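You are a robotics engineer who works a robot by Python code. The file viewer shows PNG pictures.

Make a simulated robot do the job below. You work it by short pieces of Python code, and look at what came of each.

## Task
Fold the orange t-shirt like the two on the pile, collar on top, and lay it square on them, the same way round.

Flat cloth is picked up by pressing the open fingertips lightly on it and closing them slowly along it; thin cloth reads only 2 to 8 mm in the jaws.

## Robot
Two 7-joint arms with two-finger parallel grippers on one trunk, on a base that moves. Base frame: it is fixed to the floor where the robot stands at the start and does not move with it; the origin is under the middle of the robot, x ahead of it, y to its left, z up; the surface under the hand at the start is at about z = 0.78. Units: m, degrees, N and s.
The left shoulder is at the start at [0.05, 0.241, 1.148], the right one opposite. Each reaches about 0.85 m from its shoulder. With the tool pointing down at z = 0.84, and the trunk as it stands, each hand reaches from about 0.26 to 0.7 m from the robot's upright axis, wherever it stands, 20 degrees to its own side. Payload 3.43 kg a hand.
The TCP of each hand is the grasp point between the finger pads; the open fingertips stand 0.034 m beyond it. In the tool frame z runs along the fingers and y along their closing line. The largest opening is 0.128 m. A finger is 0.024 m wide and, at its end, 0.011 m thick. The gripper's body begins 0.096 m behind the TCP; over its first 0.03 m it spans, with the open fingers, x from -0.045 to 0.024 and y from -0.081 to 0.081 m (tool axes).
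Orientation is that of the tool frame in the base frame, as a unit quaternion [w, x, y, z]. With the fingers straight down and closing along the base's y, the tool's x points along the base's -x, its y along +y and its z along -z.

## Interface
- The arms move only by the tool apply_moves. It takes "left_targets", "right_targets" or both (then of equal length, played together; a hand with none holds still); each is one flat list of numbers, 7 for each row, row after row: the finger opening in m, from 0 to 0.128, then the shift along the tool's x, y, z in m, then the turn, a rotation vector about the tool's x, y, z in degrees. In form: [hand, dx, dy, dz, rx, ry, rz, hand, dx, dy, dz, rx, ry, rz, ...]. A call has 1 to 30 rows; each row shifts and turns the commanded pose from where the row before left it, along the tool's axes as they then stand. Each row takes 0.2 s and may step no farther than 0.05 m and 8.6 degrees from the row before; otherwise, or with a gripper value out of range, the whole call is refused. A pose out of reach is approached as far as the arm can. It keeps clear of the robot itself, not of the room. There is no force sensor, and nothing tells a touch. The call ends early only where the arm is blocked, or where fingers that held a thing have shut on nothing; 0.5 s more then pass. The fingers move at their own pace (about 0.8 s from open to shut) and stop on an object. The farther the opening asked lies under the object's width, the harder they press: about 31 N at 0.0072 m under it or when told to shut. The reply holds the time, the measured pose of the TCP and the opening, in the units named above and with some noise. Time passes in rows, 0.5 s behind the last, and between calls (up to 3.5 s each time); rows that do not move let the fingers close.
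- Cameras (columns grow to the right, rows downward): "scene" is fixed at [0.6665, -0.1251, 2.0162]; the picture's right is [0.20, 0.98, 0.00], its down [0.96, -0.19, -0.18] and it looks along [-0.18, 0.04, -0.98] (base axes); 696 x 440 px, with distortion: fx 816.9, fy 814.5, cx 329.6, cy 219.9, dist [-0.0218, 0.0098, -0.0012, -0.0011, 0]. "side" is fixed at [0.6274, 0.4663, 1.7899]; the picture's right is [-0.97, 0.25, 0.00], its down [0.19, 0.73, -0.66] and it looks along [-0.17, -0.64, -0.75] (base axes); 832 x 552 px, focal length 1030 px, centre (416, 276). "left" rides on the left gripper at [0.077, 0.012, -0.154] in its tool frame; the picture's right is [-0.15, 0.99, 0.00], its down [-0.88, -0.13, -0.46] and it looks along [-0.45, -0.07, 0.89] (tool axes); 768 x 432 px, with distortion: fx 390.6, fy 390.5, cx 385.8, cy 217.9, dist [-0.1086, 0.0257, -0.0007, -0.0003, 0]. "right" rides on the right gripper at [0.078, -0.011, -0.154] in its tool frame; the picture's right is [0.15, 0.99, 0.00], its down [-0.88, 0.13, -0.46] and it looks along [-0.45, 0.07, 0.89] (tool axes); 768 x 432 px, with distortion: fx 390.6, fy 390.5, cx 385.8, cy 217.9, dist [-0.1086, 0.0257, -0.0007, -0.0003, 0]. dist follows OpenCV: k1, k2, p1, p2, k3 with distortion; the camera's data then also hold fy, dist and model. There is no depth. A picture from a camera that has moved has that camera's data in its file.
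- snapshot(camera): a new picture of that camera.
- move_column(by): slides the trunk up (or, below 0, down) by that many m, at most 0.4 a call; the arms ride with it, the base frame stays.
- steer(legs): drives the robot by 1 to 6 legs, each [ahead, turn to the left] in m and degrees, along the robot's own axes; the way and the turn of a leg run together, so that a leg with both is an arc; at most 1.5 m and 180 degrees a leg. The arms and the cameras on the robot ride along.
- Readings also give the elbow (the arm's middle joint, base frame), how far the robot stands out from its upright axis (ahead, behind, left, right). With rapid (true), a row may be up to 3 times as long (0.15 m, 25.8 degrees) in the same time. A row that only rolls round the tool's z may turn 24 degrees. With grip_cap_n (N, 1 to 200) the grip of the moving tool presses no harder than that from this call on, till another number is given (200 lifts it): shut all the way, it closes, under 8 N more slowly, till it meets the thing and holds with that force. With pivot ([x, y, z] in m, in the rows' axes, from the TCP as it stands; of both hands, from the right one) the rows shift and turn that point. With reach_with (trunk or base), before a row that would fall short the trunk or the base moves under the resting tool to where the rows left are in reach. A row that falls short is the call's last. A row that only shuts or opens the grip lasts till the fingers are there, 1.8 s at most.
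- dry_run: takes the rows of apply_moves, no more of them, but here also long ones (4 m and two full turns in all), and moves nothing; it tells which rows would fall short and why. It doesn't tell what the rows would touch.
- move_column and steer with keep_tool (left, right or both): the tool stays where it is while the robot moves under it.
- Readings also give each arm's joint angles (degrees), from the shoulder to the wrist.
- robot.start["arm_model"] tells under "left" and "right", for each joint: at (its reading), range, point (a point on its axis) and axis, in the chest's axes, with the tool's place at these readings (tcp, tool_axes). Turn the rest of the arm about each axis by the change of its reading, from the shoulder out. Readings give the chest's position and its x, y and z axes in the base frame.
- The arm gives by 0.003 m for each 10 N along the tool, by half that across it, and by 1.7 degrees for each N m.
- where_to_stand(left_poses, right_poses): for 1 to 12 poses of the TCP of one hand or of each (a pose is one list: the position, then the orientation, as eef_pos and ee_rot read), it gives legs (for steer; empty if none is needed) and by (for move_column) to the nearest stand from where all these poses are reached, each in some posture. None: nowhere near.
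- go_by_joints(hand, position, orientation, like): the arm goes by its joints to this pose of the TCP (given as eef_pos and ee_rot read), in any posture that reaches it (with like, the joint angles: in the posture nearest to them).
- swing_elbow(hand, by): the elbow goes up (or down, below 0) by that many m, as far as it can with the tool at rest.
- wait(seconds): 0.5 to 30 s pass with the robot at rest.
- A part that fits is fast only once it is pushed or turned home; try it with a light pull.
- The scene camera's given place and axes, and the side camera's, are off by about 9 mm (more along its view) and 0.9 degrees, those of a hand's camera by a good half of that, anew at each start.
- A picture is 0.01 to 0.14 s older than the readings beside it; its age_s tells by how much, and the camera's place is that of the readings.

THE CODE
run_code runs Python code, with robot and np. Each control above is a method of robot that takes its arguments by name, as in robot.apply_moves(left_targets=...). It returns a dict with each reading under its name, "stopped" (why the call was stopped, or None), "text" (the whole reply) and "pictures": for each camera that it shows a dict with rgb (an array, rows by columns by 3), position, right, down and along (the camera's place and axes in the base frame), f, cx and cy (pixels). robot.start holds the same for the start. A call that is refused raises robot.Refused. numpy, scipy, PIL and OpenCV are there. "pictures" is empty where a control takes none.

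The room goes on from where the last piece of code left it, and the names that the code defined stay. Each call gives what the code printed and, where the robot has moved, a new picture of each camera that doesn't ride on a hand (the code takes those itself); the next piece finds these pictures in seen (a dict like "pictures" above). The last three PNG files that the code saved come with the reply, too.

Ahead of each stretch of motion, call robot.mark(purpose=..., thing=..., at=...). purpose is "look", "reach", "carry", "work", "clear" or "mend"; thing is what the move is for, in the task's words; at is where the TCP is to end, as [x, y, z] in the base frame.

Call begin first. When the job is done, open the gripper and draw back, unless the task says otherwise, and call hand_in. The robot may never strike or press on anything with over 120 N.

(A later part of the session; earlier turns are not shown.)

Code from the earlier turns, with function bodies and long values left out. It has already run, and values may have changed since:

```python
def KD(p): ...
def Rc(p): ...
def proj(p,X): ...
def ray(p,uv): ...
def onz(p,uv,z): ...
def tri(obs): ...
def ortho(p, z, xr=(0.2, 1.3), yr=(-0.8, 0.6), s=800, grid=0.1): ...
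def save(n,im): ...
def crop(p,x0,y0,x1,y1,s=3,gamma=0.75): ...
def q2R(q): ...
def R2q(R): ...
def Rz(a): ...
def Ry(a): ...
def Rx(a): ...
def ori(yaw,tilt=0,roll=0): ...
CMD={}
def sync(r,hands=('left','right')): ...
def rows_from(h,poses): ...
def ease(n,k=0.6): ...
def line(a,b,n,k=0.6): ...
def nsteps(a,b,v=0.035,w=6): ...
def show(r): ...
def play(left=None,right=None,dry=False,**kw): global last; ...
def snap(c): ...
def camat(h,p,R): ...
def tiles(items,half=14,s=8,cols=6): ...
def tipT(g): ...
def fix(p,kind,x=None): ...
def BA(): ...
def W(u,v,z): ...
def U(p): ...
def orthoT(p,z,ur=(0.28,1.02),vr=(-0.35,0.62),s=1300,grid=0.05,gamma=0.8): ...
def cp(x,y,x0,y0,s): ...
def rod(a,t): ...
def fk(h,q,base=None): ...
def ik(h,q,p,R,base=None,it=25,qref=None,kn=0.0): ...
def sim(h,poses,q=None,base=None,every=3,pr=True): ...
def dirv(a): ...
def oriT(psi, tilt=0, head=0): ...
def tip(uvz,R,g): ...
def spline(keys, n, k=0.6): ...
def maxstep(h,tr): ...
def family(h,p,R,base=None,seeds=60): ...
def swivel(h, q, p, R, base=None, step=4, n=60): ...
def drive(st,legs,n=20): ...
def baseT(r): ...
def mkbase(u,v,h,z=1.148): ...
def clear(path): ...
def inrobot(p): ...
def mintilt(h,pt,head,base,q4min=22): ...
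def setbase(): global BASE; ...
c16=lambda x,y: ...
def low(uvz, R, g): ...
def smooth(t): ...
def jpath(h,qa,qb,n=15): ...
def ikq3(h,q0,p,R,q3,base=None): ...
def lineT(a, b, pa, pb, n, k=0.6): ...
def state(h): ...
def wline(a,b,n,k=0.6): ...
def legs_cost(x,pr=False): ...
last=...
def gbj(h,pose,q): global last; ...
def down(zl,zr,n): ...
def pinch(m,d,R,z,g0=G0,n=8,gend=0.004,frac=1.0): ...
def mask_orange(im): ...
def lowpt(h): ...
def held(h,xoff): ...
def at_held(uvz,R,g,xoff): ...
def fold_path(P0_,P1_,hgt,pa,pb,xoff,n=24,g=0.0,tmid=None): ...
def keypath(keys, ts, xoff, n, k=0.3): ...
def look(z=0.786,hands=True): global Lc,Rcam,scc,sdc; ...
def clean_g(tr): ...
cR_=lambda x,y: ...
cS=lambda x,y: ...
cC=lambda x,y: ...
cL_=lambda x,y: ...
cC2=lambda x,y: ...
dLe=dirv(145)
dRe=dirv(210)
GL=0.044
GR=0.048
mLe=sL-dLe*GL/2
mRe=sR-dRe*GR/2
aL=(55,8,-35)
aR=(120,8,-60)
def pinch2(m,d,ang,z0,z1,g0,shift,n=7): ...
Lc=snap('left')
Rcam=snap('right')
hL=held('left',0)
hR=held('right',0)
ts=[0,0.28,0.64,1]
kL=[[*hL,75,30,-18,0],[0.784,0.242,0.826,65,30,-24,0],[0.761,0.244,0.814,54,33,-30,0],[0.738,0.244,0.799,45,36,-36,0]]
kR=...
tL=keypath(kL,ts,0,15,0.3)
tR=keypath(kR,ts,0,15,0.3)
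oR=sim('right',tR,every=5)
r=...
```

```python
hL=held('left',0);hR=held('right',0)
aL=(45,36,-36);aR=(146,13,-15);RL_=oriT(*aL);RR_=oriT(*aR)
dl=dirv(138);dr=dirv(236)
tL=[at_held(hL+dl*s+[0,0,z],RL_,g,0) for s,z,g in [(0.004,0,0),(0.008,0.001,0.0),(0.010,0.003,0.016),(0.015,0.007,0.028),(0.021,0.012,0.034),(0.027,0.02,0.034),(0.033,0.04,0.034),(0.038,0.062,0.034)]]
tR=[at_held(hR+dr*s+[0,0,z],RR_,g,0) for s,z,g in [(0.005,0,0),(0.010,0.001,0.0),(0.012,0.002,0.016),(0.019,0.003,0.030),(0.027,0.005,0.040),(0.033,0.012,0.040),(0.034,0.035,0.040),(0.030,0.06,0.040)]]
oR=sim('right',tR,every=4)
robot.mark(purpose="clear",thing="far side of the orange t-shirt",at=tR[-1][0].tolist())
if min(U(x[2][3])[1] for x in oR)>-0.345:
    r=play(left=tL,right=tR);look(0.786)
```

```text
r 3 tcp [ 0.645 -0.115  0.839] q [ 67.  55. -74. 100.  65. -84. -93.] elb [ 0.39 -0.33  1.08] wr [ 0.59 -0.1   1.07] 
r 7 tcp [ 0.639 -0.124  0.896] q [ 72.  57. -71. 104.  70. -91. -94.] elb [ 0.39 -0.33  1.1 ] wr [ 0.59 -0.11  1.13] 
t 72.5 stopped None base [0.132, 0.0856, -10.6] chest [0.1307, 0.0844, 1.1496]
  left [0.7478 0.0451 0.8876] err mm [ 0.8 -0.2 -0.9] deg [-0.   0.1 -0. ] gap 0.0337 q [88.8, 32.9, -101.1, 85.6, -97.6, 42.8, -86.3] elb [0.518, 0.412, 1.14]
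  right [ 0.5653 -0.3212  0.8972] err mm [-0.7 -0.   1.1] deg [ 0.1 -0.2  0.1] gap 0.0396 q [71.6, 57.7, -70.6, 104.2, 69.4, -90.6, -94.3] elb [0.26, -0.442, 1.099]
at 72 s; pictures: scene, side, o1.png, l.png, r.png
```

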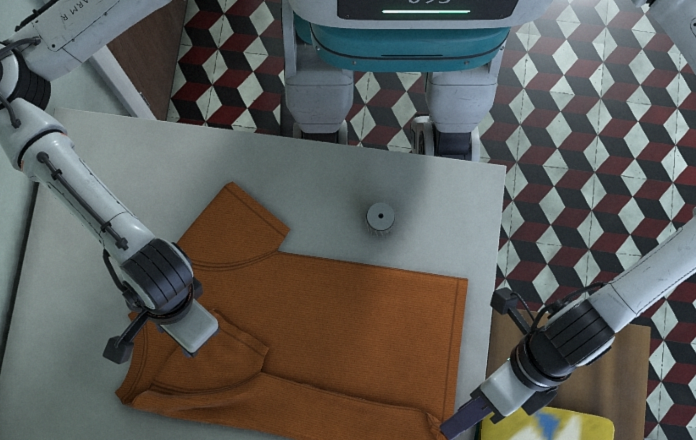

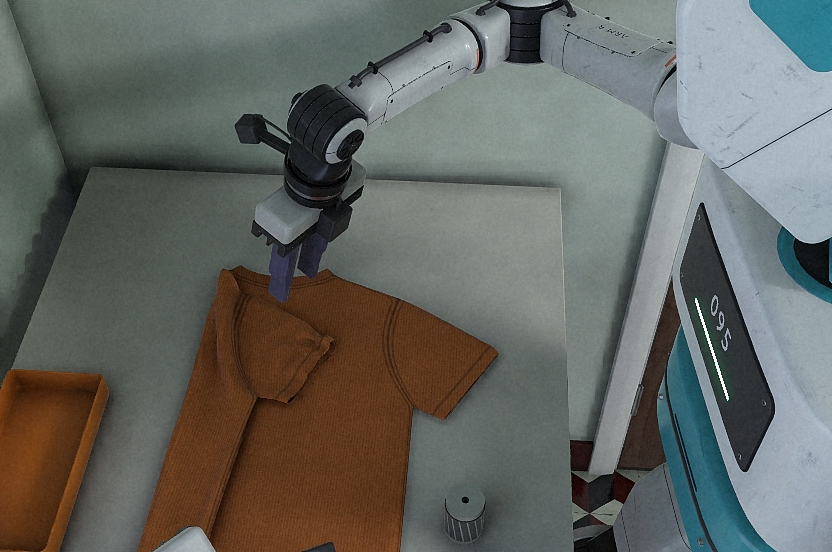

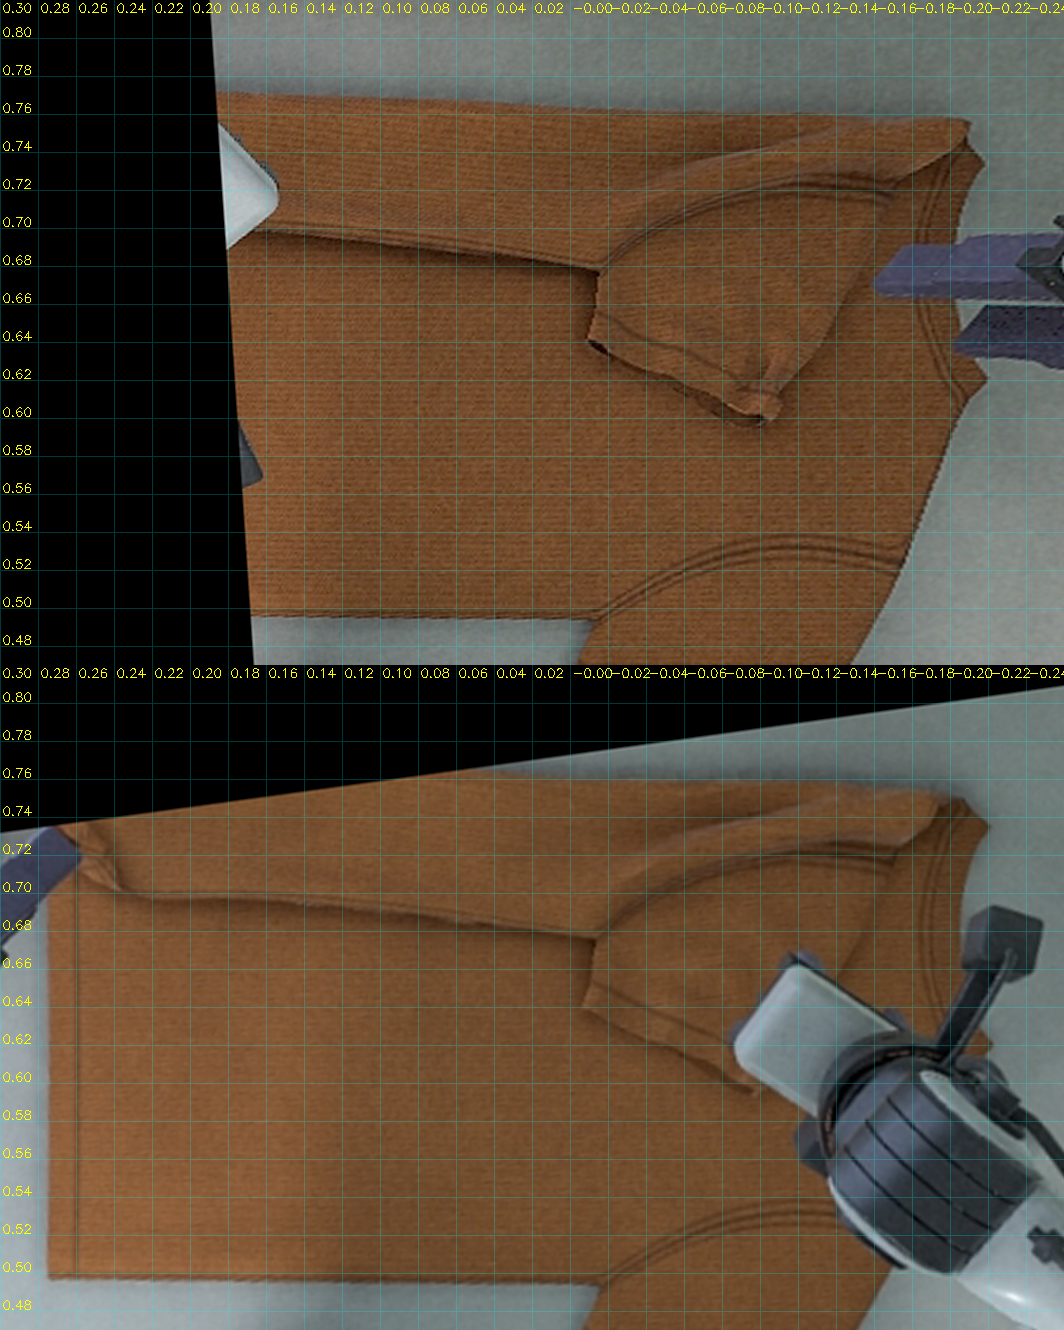

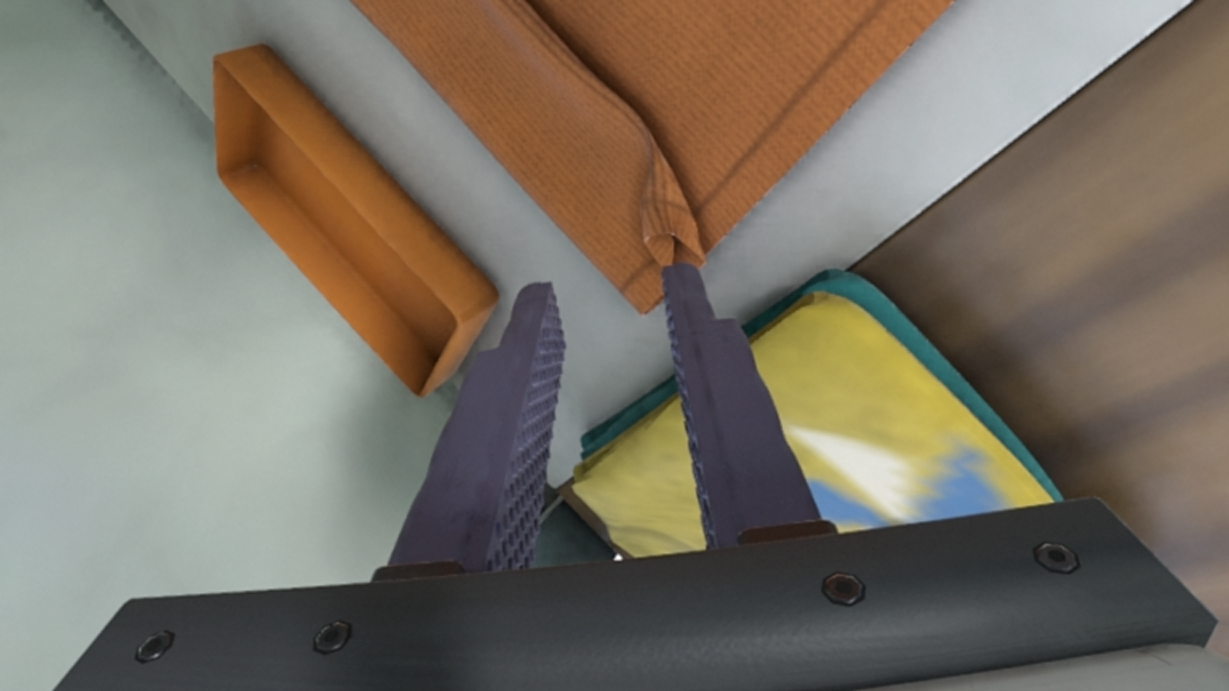

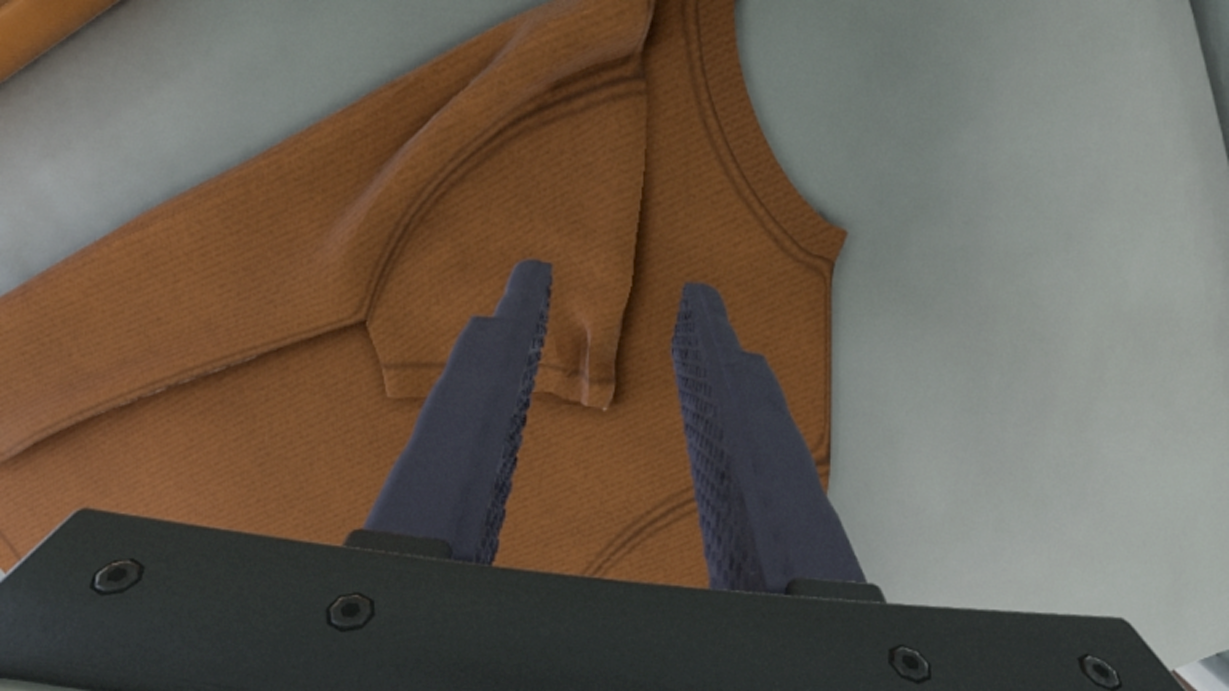

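```python
fs,fc=fix(sdc,'side'),fix(scc,'scene')
print(U(onz(fc,[(467.3,279.3),(232,181),(290.3,230),(278.5,251)],0.781)).round(4))
print(U(onz(fs,[(498.5,353.5),(443.5,419),(412.5,408),(330,269),(240,265)],0.781)).round(4))
save('t.png',tiles([(scc,(467.3,279.3),'h'),(scc,(232,181),'c'),(sdc,(498.5,353.5),'c')],half=14,s=12,cols=3))
qR=np.array(last['right_joint angles'])
sw=swivel('right',qR,CMD['right'][0],CMD['right'][1],step=10)
for qq,PP in sw: print(qq.round(0),U(PP[3]).round(3))
for t in (0,10,20):
    ps=at_held([0.42,-0.095,0.781],oriT(103.5,t,-76.5),0.034,0)
    for q3 in (-100,-120,-140):
        q,e=ikq3('right',[100,55,q3,125,85,-70,-30],ps[0],ps[1],q3);print(t,q.round(0),round(e,4),U(fk('right',q)[2][3]).round(3))
```

```text
[[ 4.976e-01  2.755e-01  7.810e-01]
 [ 3.947e-01 -1.012e-01  7.810e-01]
 [ 4.589e-01 -6.000e-04  7.810e-01]
 [ 4.935e-01 -1.370e-02  7.810e-01]]
[[ 0.3953 -0.1006  0.781 ]
 [ 0.4577 -0.002   0.781 ]
 [ 0.4946 -0.0147  0.781 ]
 [ 0.6169 -0.2228  0.781 ]
 [ 0.7354 -0.2219  0.781 ]]
[ 125.   47. -142.  104.   95.  -57.  -90.] [ 0.398 -0.301  1.26 ]
[ 121.   50. -135.  104.   91.  -62.  -89.] [ 0.397 -0.312  1.242]
[ 116.   53. -128.  104.   88.  -66.  -89.] [ 0.396 -0.32   1.224]
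[ 111.   55. -121.  104.   86.  -69.  -90.] [ 0.395 -0.327  1.207]
[ 106.   57. -114.  104.   83.  -73.  -90.] [ 0.394 -0.331  1.19 ]
[ 100.   58. -107.  104.   81.  -76.  -90.] [ 0.393 -0.335  1.174]
[  94.   58. -100.  104.   79.  -79.  -91.] [ 0.392 -0.337  1.159]
[ 89.  59. -92. 104.  76. -82. -92.] [ 0.392 -0.338  1.143]
[ 83.  59. -85. 104.  74. -85. -92.] [ 0.391 -0.338  1.128]
[ 77.  58. -78. 104.  72. -88. -93.] [ 0.39  -0.337  1.113]
[ 66.  56. -63. 104.  67. -94. -96.] [ 0.388 -0.331  1.081]
[ 61.  54. -56. 104.  64. -97. -97.] [ 0.387 -0.326  1.064]
[  56.   52.  -50.  104.   61. -101.  -99.] [ 0.386 -0.319  1.047]
[  52.   50.  -43.  104.   58. -104. -101.] [ 0.385 -0.311  1.029]
[  48.   46.  -37.  104.   54. -108. -103.] [ 0.385 -0.3    1.011]
[  45.   43.  -31.  104.   49. -111. -106.] [ 0.384 -0.287  0.993]
0 [  77.   70. -100.  137.   71.  -78.  -26.] 0.0 [ 0.337 -0.376  1.117]
0 [  95.   68. -120.  137.   72.  -72.  -24.] 0.0 [ 0.35 -0.37  1.15]
0 [ 113.   62. -140.  137.   75.  -62.  -21.] 0.0 [ 0.367 -0.354  1.195]
10 [  76.   60. -100.  138.   66.  -90.  -15.] 0.0 [ 0.38  -0.343  1.103]
10 [  94.   57. -120.  138.   69.  -81.  -11.] 0.0 [ 0.399 -0.331  1.152]
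10 [ 112.   47. -140.  138.   73.  -67.   -6.] 0.0 [ 0.418 -0.298  1.215]
20 [  73.   49. -100.  136.   64. -102.   -7.] 0.0 [ 0.416 -0.302  1.083]
20 [  92.   45. -120.  136.   70.  -89.   -1.] 0.0 [ 0.439 -0.281  1.147]
20 [ 111.   32. -140.  136.   76.  -71.    5.] 0.0 [ 0.456 -0.229  1.228]
at 72 s; pictures: t.png
```

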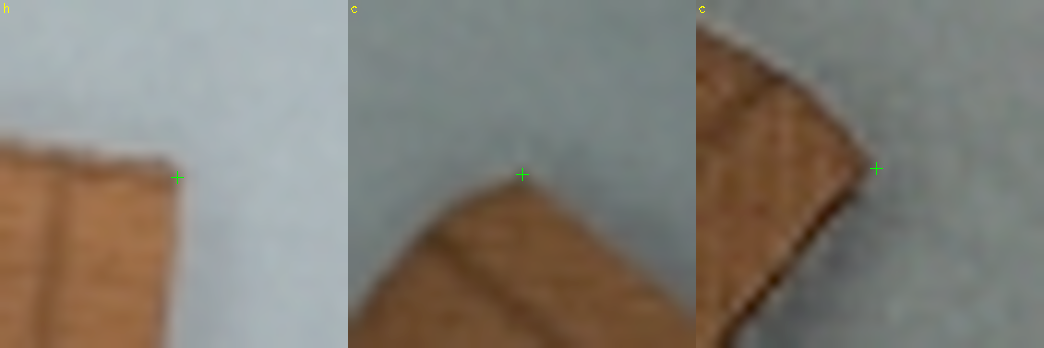

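```python
GN=0.036
dLn=dirv(-45);dRn=dirv(13.5)
oLn=np.array([0.4978,0.2752,0])+0.008*dLn;oRn=np.array([0.4045,-0.097,0])
mLn=oLn+dLn*GN/2;mRn=oRn+dRn*GN/2
aLn=(45,0,0);aRn=(103.5,22,-76.5);xRn=-0.0115
hL=held('left',0);hR=held('right',xRn)
kL=[[*hL,45,36,-36,0.034],[0.60,0.268,0.855,45,14,-36,GN],[mLn[0]+0.004,mLn[1],0.812,45,1,-36,GN],[mLn[0],mLn[1],0.7795,*aLn,GN]]
kR=[[*hR,146,13,-15,0.040],[0.53,-0.098,0.855,122,21,-68,GN],[mRn[0]+0.004,mRn[1],0.812,104,22,-76.5,GN],[mRn[0],mRn[1],0.7795,*aRn,GN]]
ts=[0,0.36,0.75,1]
tL=keypath(kL,ts,0,16,0.5);tR=keypath(kR,ts,xRn,16,0.5)
print(maxstep('left',tL),maxstep('right',tR))
oL=sim('left',tL,every=8);oR=sim('right',tR,every=2)
r=play(left=tL,right=tR,dry=True)
```

```text
(np.float64(0.021), np.float64(4.0)) (np.float64(0.029), np.float64(5.0))
l 7 tcp [0.56  0.267 0.878] q [  97.   28. -106.   98.  -89.   70.  -73.] elb [0.37 0.53 1.18] wr [0.53 0.29 1.11] 
l 15 tcp [0.516 0.257 0.813] q [  92.   23. -111.   98.  -91.   70.  -68.] elb [0.39 0.51 1.15] wr [0.52 0.26 1.05] 
r 1 tcp [ 0.614 -0.115  0.896] q [ 72.  55. -72. 108.  67. -97. -83.] elb [ 0.4  -0.33  1.1 ] wr [ 0.57 -0.08  1.12] 
r 3 tcp [ 0.578 -0.104  0.895] q [  72.   52.  -74.  114.   66. -106.  -67.] elb [ 0.41 -0.31  1.09] wr [ 0.54 -0.04  1.12] 
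r 5 tcp [ 0.536 -0.096  0.891] q [  71.   50.  -75.  120.   66. -113.  -50.] elb [ 0.41 -0.3   1.08] wr [ 0.5  -0.02  1.11] 
r 7 tcp [ 0.485 -0.093  0.881] q [  73.   51.  -81.  129.   70. -113.  -31.] elb [ 0.41 -0.31  1.09] wr [ 0.46 -0.01  1.1 ] 
r 9 tcp [ 0.437 -0.091  0.86 ] q [  70.   50.  -86.  136.   69. -113.  -14.] elb [ 0.41 -0.31  1.08] wr [ 0.42 -0.01  1.08] 
r 11 tcp [ 0.424 -0.091  0.841] q [  68.   50.  -88.  137.   66. -112.  -10.] elb [ 0.41 -0.31  1.07] wr [ 0.4  -0.    1.06] 
r 13 tcp [ 0.422 -0.091  0.826] q [  66.   50.  -90.  136.   63. -110.  -10.] elb [ 0.41 -0.31  1.06] wr [ 0.4  -0.    1.05] 
r 15 tcp [ 0.422 -0.091  0.815] q [  65.   50.  -91.  135.   61. -109.  -10.] elb [ 0.4  -0.3   1.06] wr [ 0.4  -0.    1.03] 
every row is in reach
at 72 s; pictures: scene, side
```

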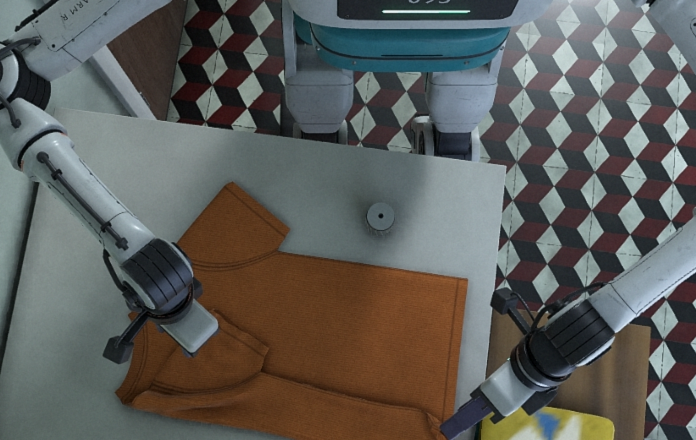

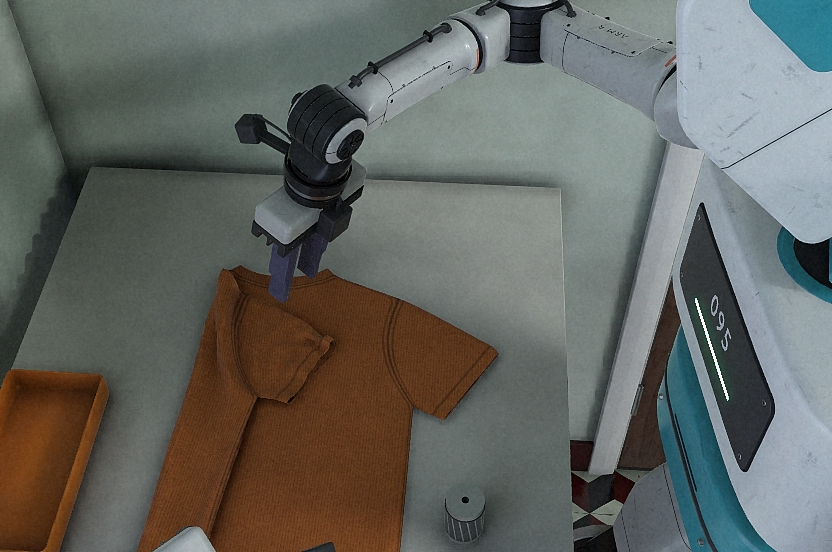

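```python
robot.mark(purpose="reach",thing="near hem corner and near sleeve of the orange t-shirt",at=tR[-1][0].tolist())
r=play(left=tL,right=tR)
Lc=snap('left');Rcam=snap('right')
save('l.png',crop(Lc,200,50,560,330,3.3,0.8));save('r.png',crop(Rcam,200,50,560,330,3.3,0.75))
```

```text
t 76.8 stopped None base [0.132, 0.0856, -10.6] chest [0.1299, 0.0848, 1.1474]
  left [0.5719 0.0779 0.8169] err mm [ 0.8 -0.9  3.4] deg [ 0.1 -0.2  0.2] gap 0.0333 q [92.3, 22.6, -110.2, 98.2, -90.8, 70.6, -67.5] elb [0.531, 0.358, 1.152]
  right [ 0.3705 -0.2203  0.8178] err mm [-0.   0.2  2.5] deg [-0.2 -0.  -0.1] gap 0.0366 q [79.0, 48.4, -105.3, 135.2, 65.9, -101.1, -5.5] elb [0.307, -0.417, 1.1]
at 77 s; pictures: scene, side, l.png, r.png
```

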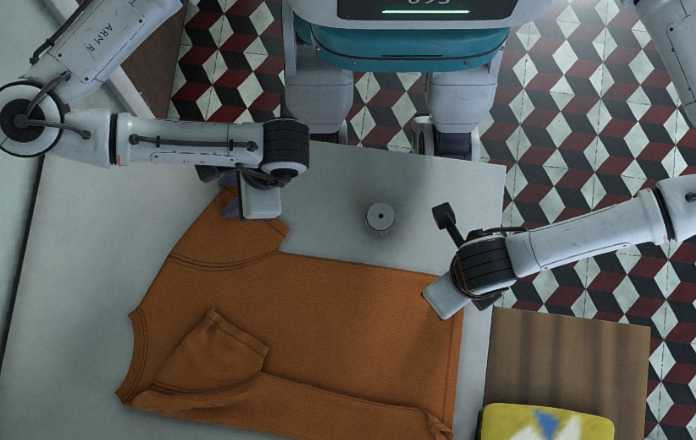

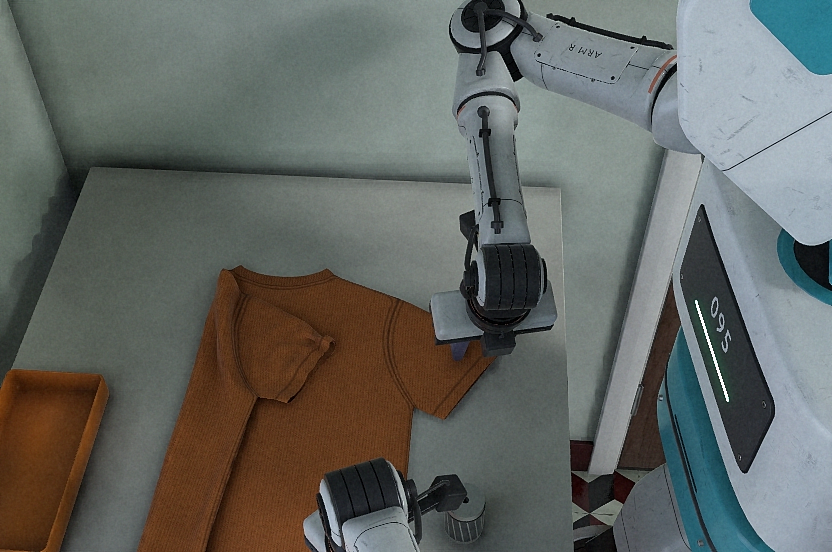

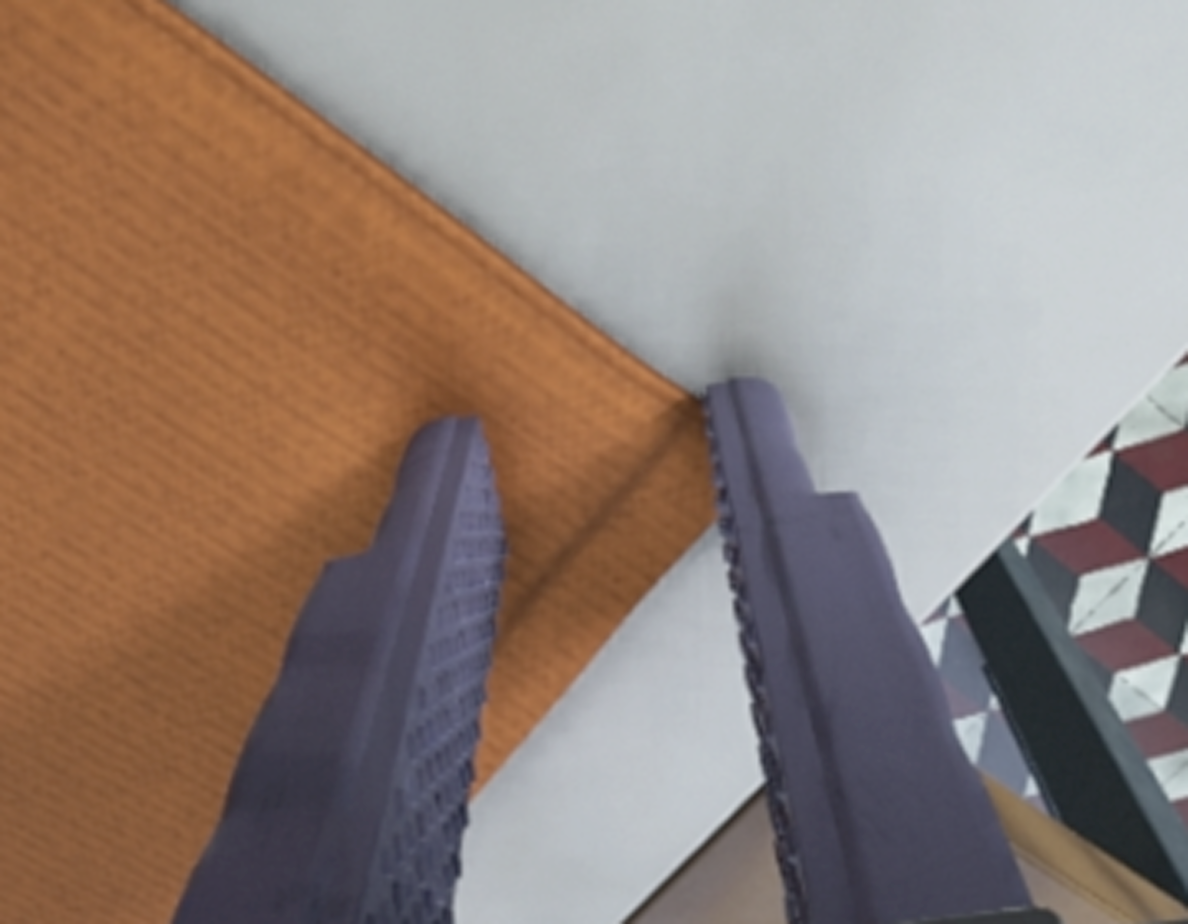

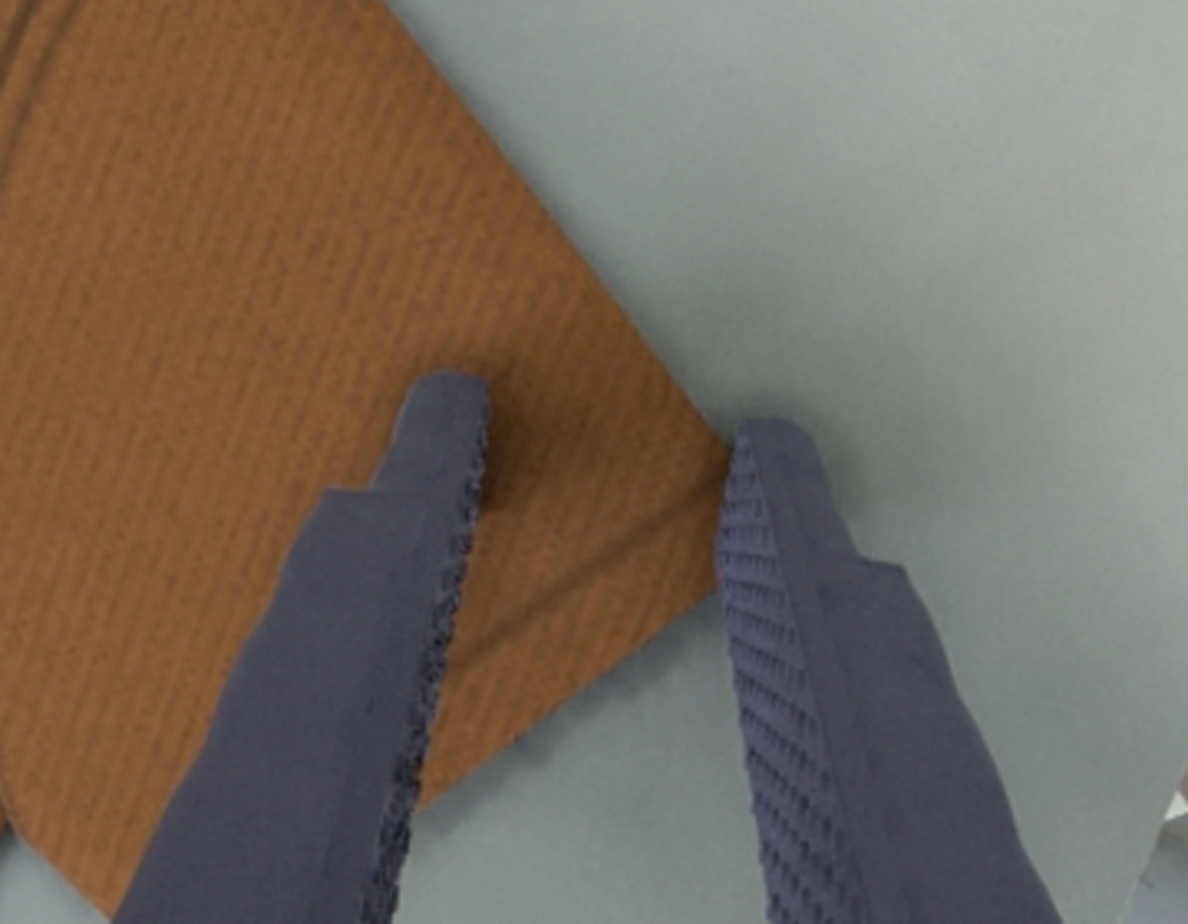

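```python
def pinch3(m,d,ang,xoff,z0,z1,g0,shift,n=7,lagf=0.4):
    gs=list(np.linspace(g0,0,n+1)[1:])+[0,0];pv=[g0]+gs[:-1];R=oriT(*ang);out=[]
    for g,gp in zip(gs,pv):
        f=1-(lagf*gp+(1-lagf)*g)/g0
        out.append(at_held(np.array(m)+np.array(d)*shift*f+[0,0,z0+(z1-z0)*f],R,g,xoff))
    return out
r=play(left=pinch3(mLn,dLn,aLn,0,0.7805,0.7808,0.034,0.015),right=pinch3(mRn,dRn,aRn,xRn,0.7798,0.780,GN,0.016))
Lc=snap('left');Rcam=snap('right')
save('l.png',crop(Lc,200,50,560,330,3.3,0.8));save('r.png',crop(Rcam,200,50,560,330,3.3,0.75))
sdc=snap('side');scc=snap('scene');kw=dict(ur=(0.38,0.8),vr=(-0.26,0.3),s=1900,grid=0.02)
save('o1.png',orthoT(fix(scc,'scene'),0.781,**kw))
```

```text
t 78.6 stopped None base [0.132, 0.0856, -10.6] chest [0.1299, 0.0849, 1.1474]
  left [0.5779 0.0661 0.8171] err mm [0.1 0.8 2.3] deg [0.2 0.1 0.3] gap 0.0015 q [91.8, 20.2, -109.5, 94.7, -89.8, 71.3, -68.5] elb [0.533, 0.346, 1.15]
  right [ 0.3856 -0.2213  0.8179] err mm [-0.9  0.6  2.1] deg [-0.1  0.3  0. ] gap 0.0019 q [79.5, 47.6, -104.5, 132.2, 66.8, -100.6, -8.0] elb [0.311, -0.414, 1.102]
at 79 s; pictures: scene, side, l.png, r.png, o1.png
```

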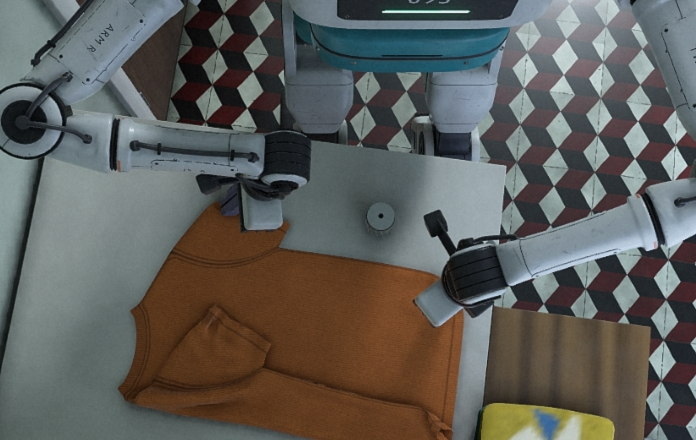

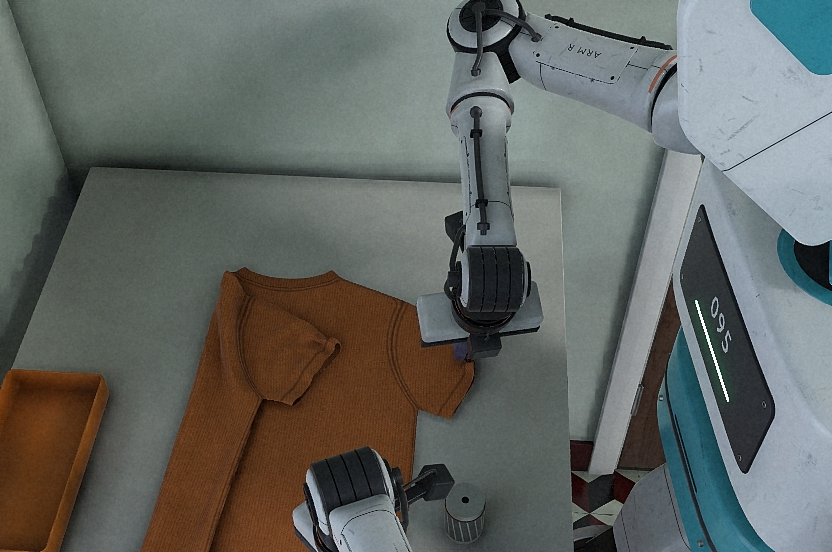

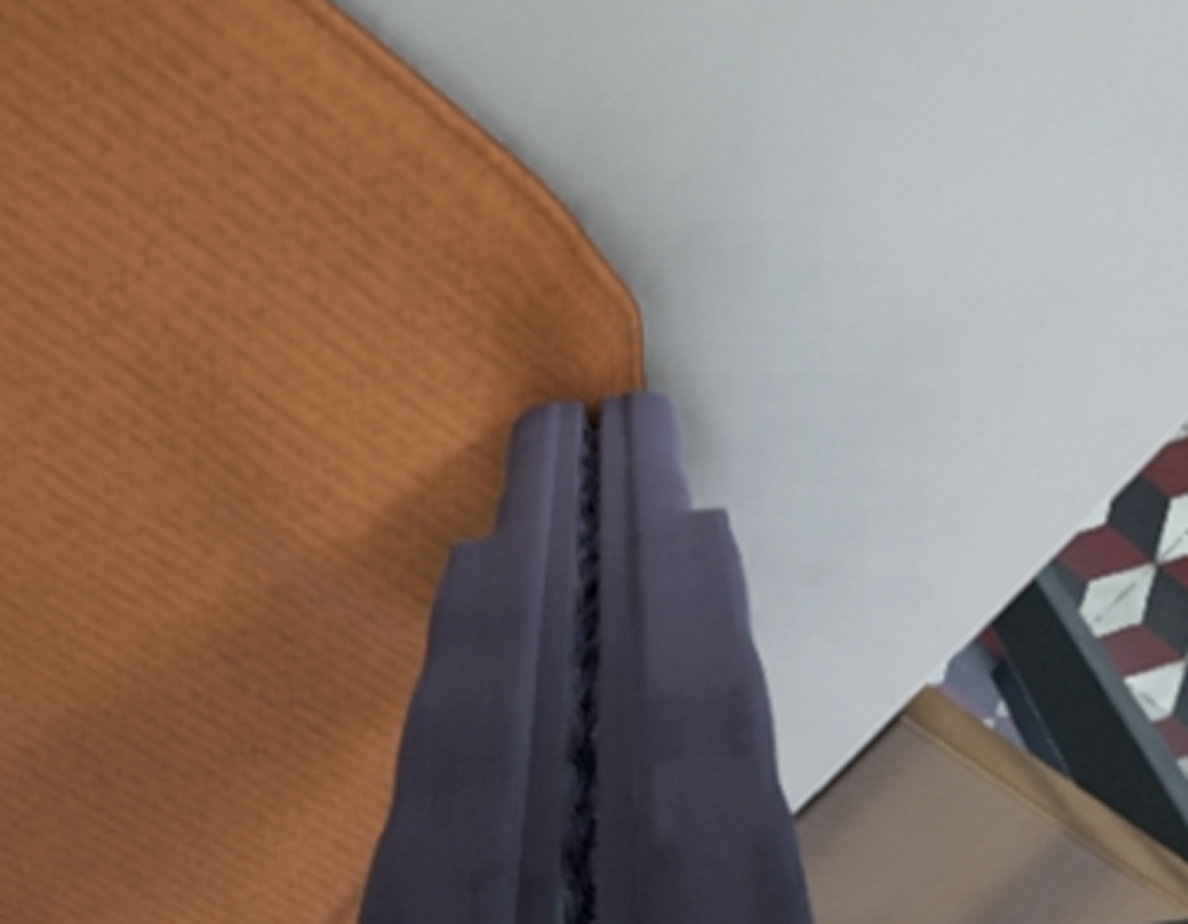

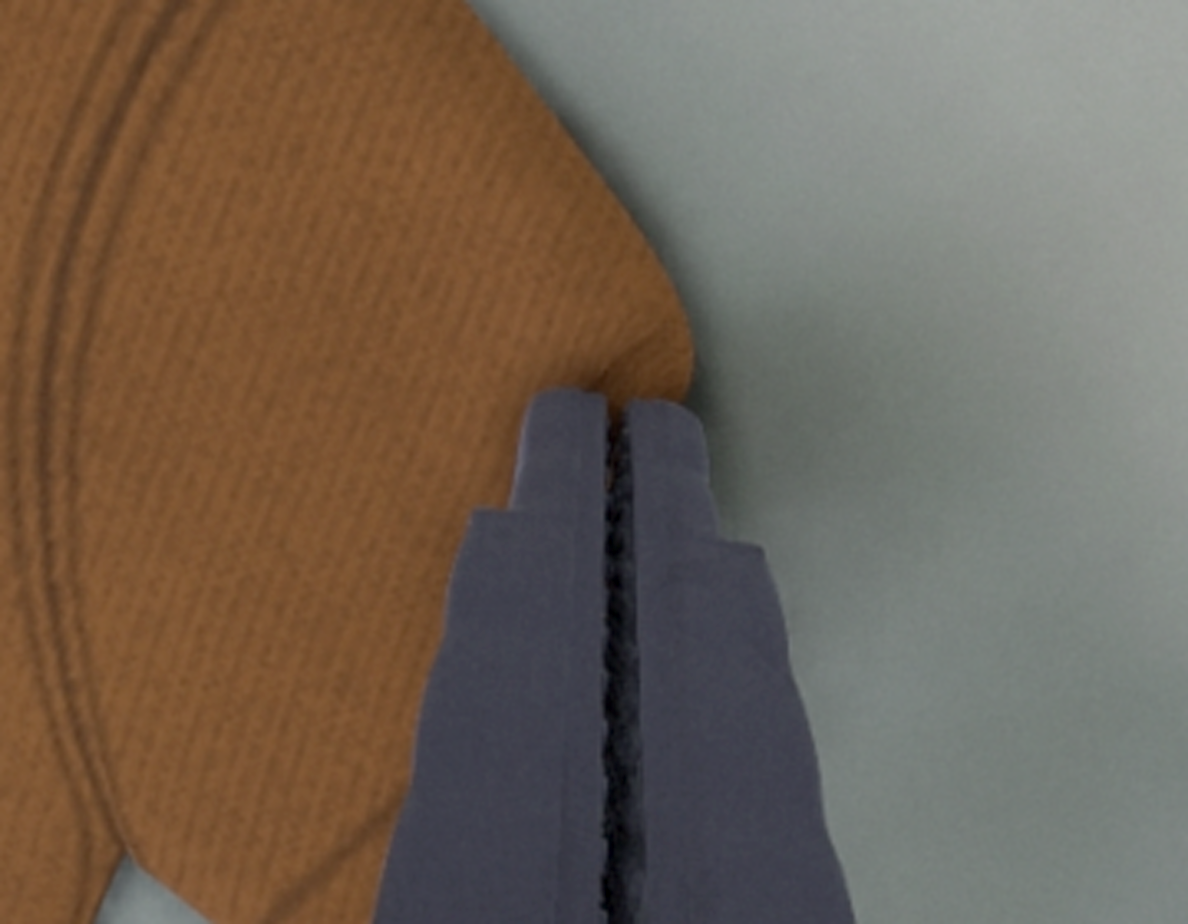

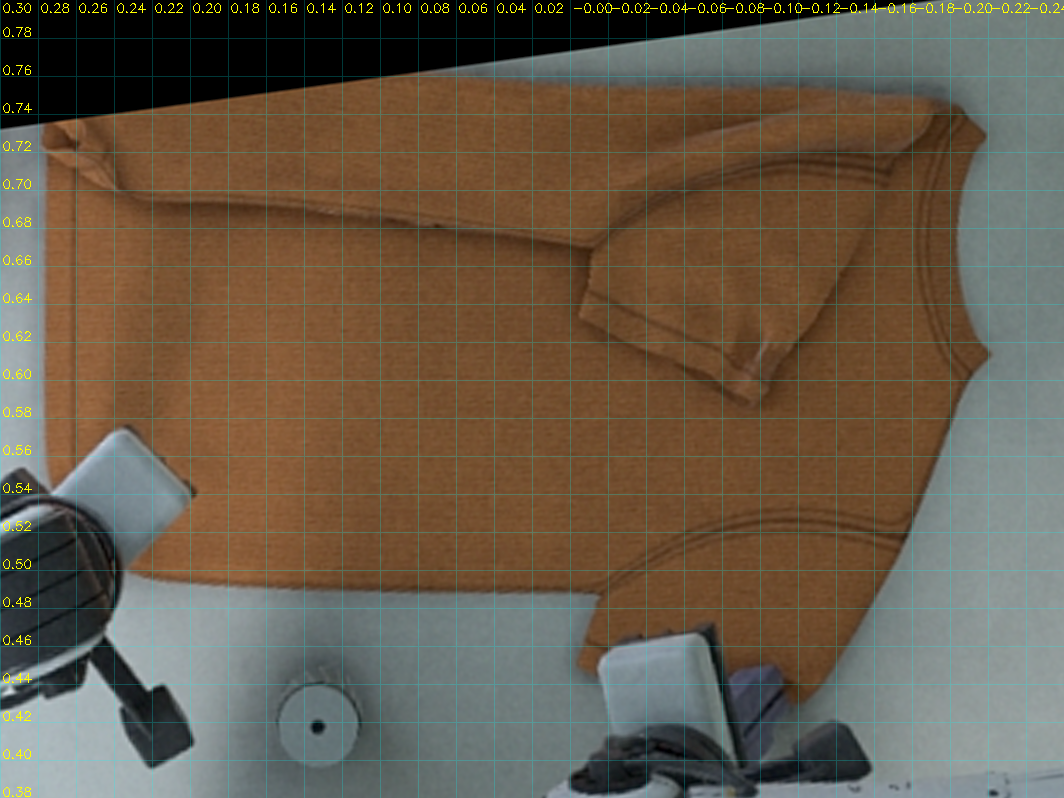

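```python
hL=held('left',0);hR=held('right',xRn);print(hL,hR)
tL=keypath([[*hL,45,0,0,0],[hL[0]+0.003,hL[1],0.792,50,0,0,0],[hL[0]+0.010,hL[1],0.803,58,0,0,0]],[0,0.5,1],0,4,0.3)
tR=keypath([[*hR,103.5,22,-76.5,0],[hR[0]+0.005,hR[1],0.795,103,22,-76.5,0],[hR[0]+0.018,hR[1],0.812,102,21,-76.5,0]],[0,0.5,1],xRn,4,0.3)
robot.mark(purpose="work",thing="fold the near side of the orange t-shirt in",at=tR[-1][0].tolist())
r=play(left=tL,right=tR)
Lc=snap('left');Rcam=snap('right')
save('l.png',crop(Lc,200,50,560,330,3.3,0.8));save('r.png',crop(Rcam,200,50,560,330,3.3,0.75))
```

```text
[0.52679138 0.24620862 0.7808    ] [ 0.43756058 -0.08906286  0.78      ]
t 80.0 stopped None base [0.132, 0.0856, -10.6] chest [0.1306, 0.0846, 1.1473]
  left [0.5876 0.0619 0.8362] err mm [ 0.3 -0.2 -0.8] deg [0.3 0.1 0. ] gap 0.0 q [93.3, 19.8, -107.9, 93.0, -87.5, 73.4, -57.7] elb [0.533, 0.343, 1.159]
  right [ 0.4031 -0.2284  0.8486] err mm [-0.1 -0.2  0.7] deg [-0.1 -0.2  0. ] gap 0.0019 q [83.3, 49.7, -100.5, 131.8, 71.5, -102.0, -10.6] elb [0.304, -0.421, 1.118]
at 80 s; pictures: scene, side, l.png, r.png
```

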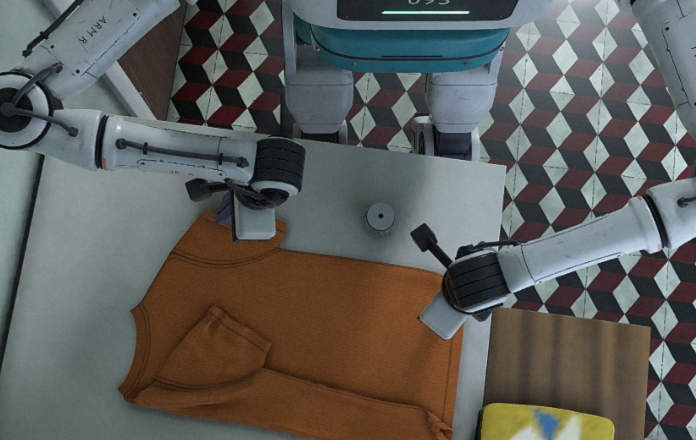

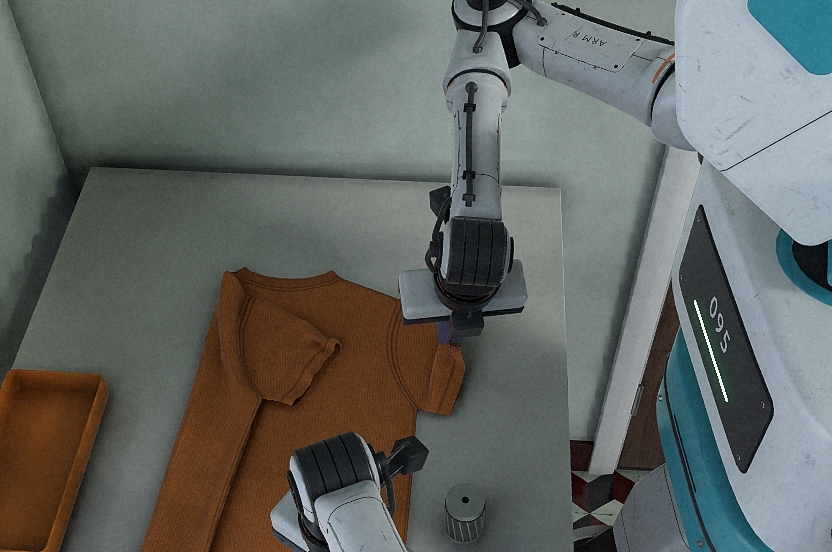

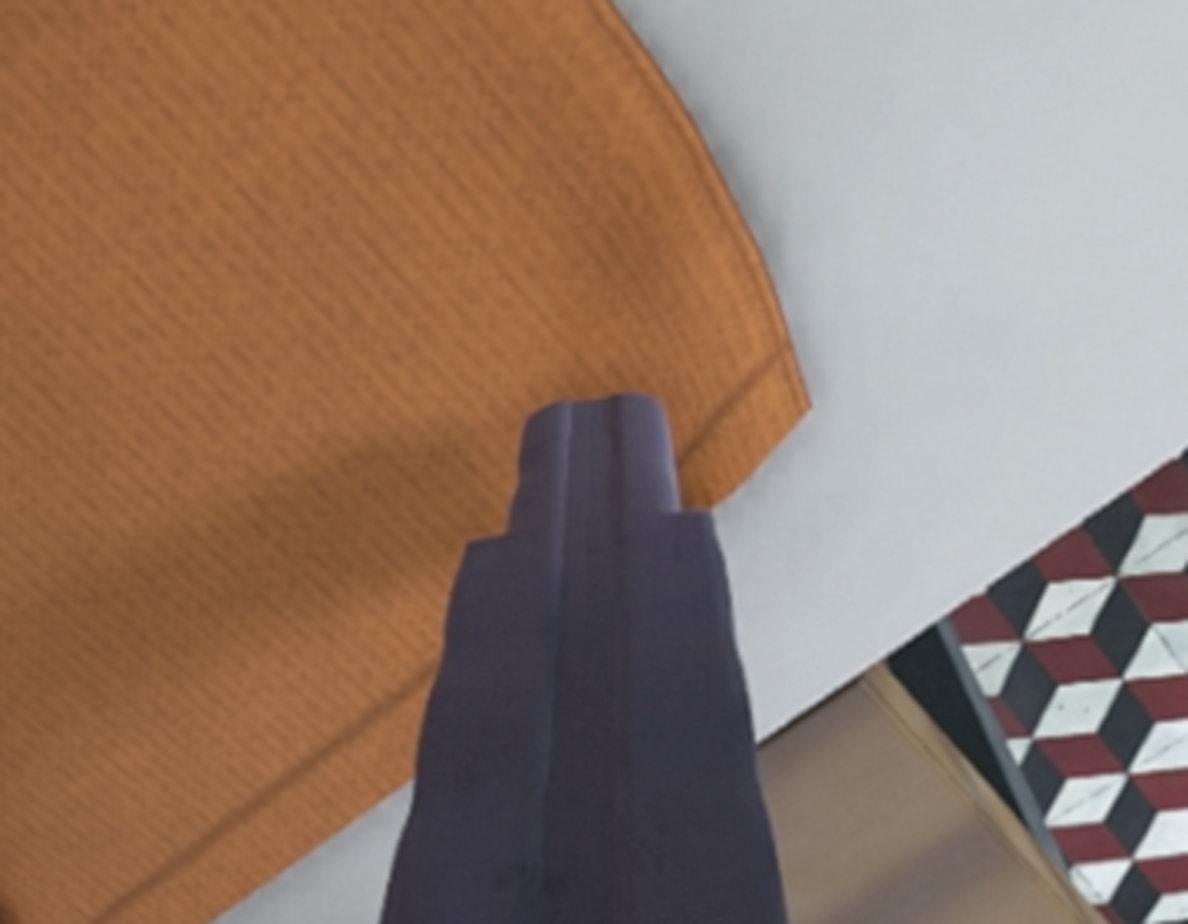

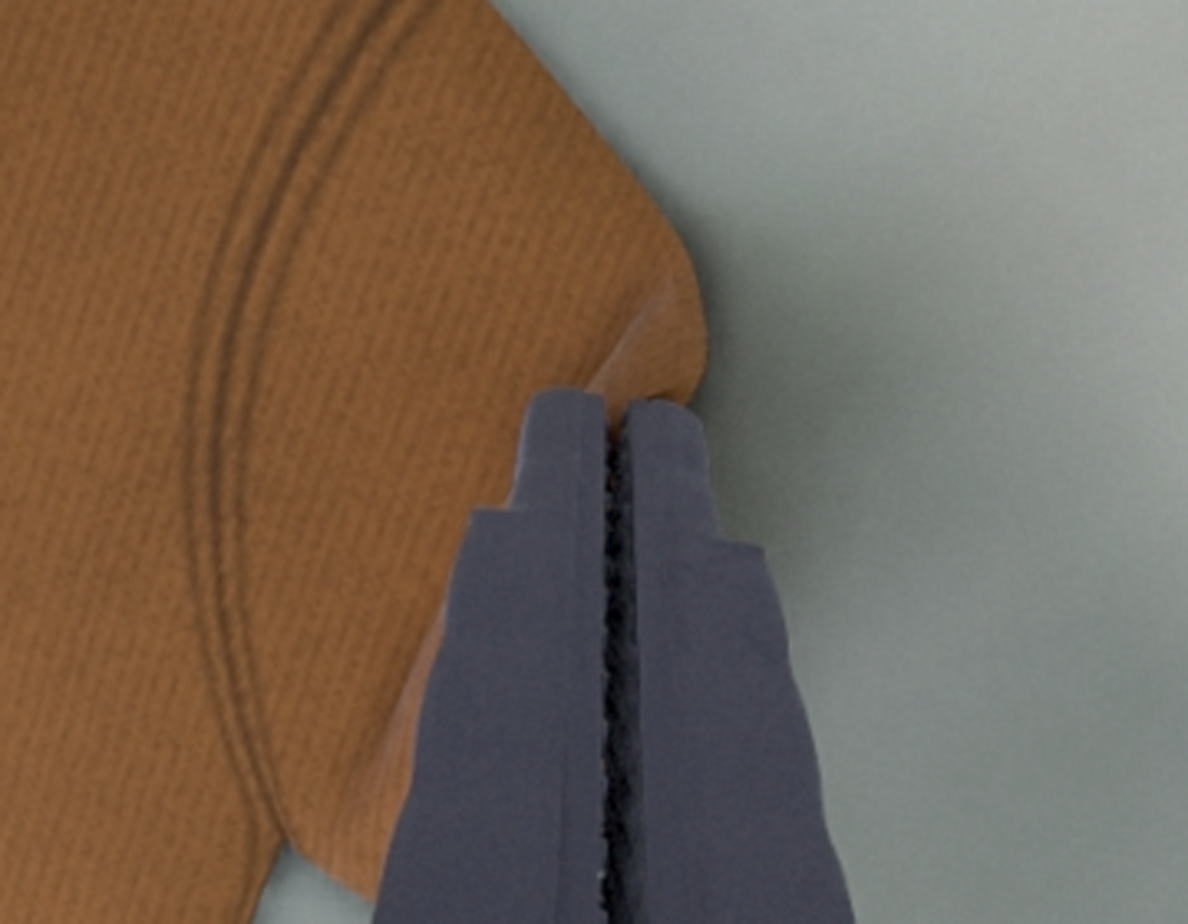

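```python
fl=fix(Lc,'left')
c=U(onz(fl,[cp(811,406,200,50,3.3)],0.781))[0];print(c)
save('o1.png',orthoT(fl,0.781,ur=(0.46,0.62),vr=(0.16,0.32),s=6000,grid=0.01))
```

```text
[0.50672686 0.26708006 0.781     ]
at 80 s; pictures: o1.png
```

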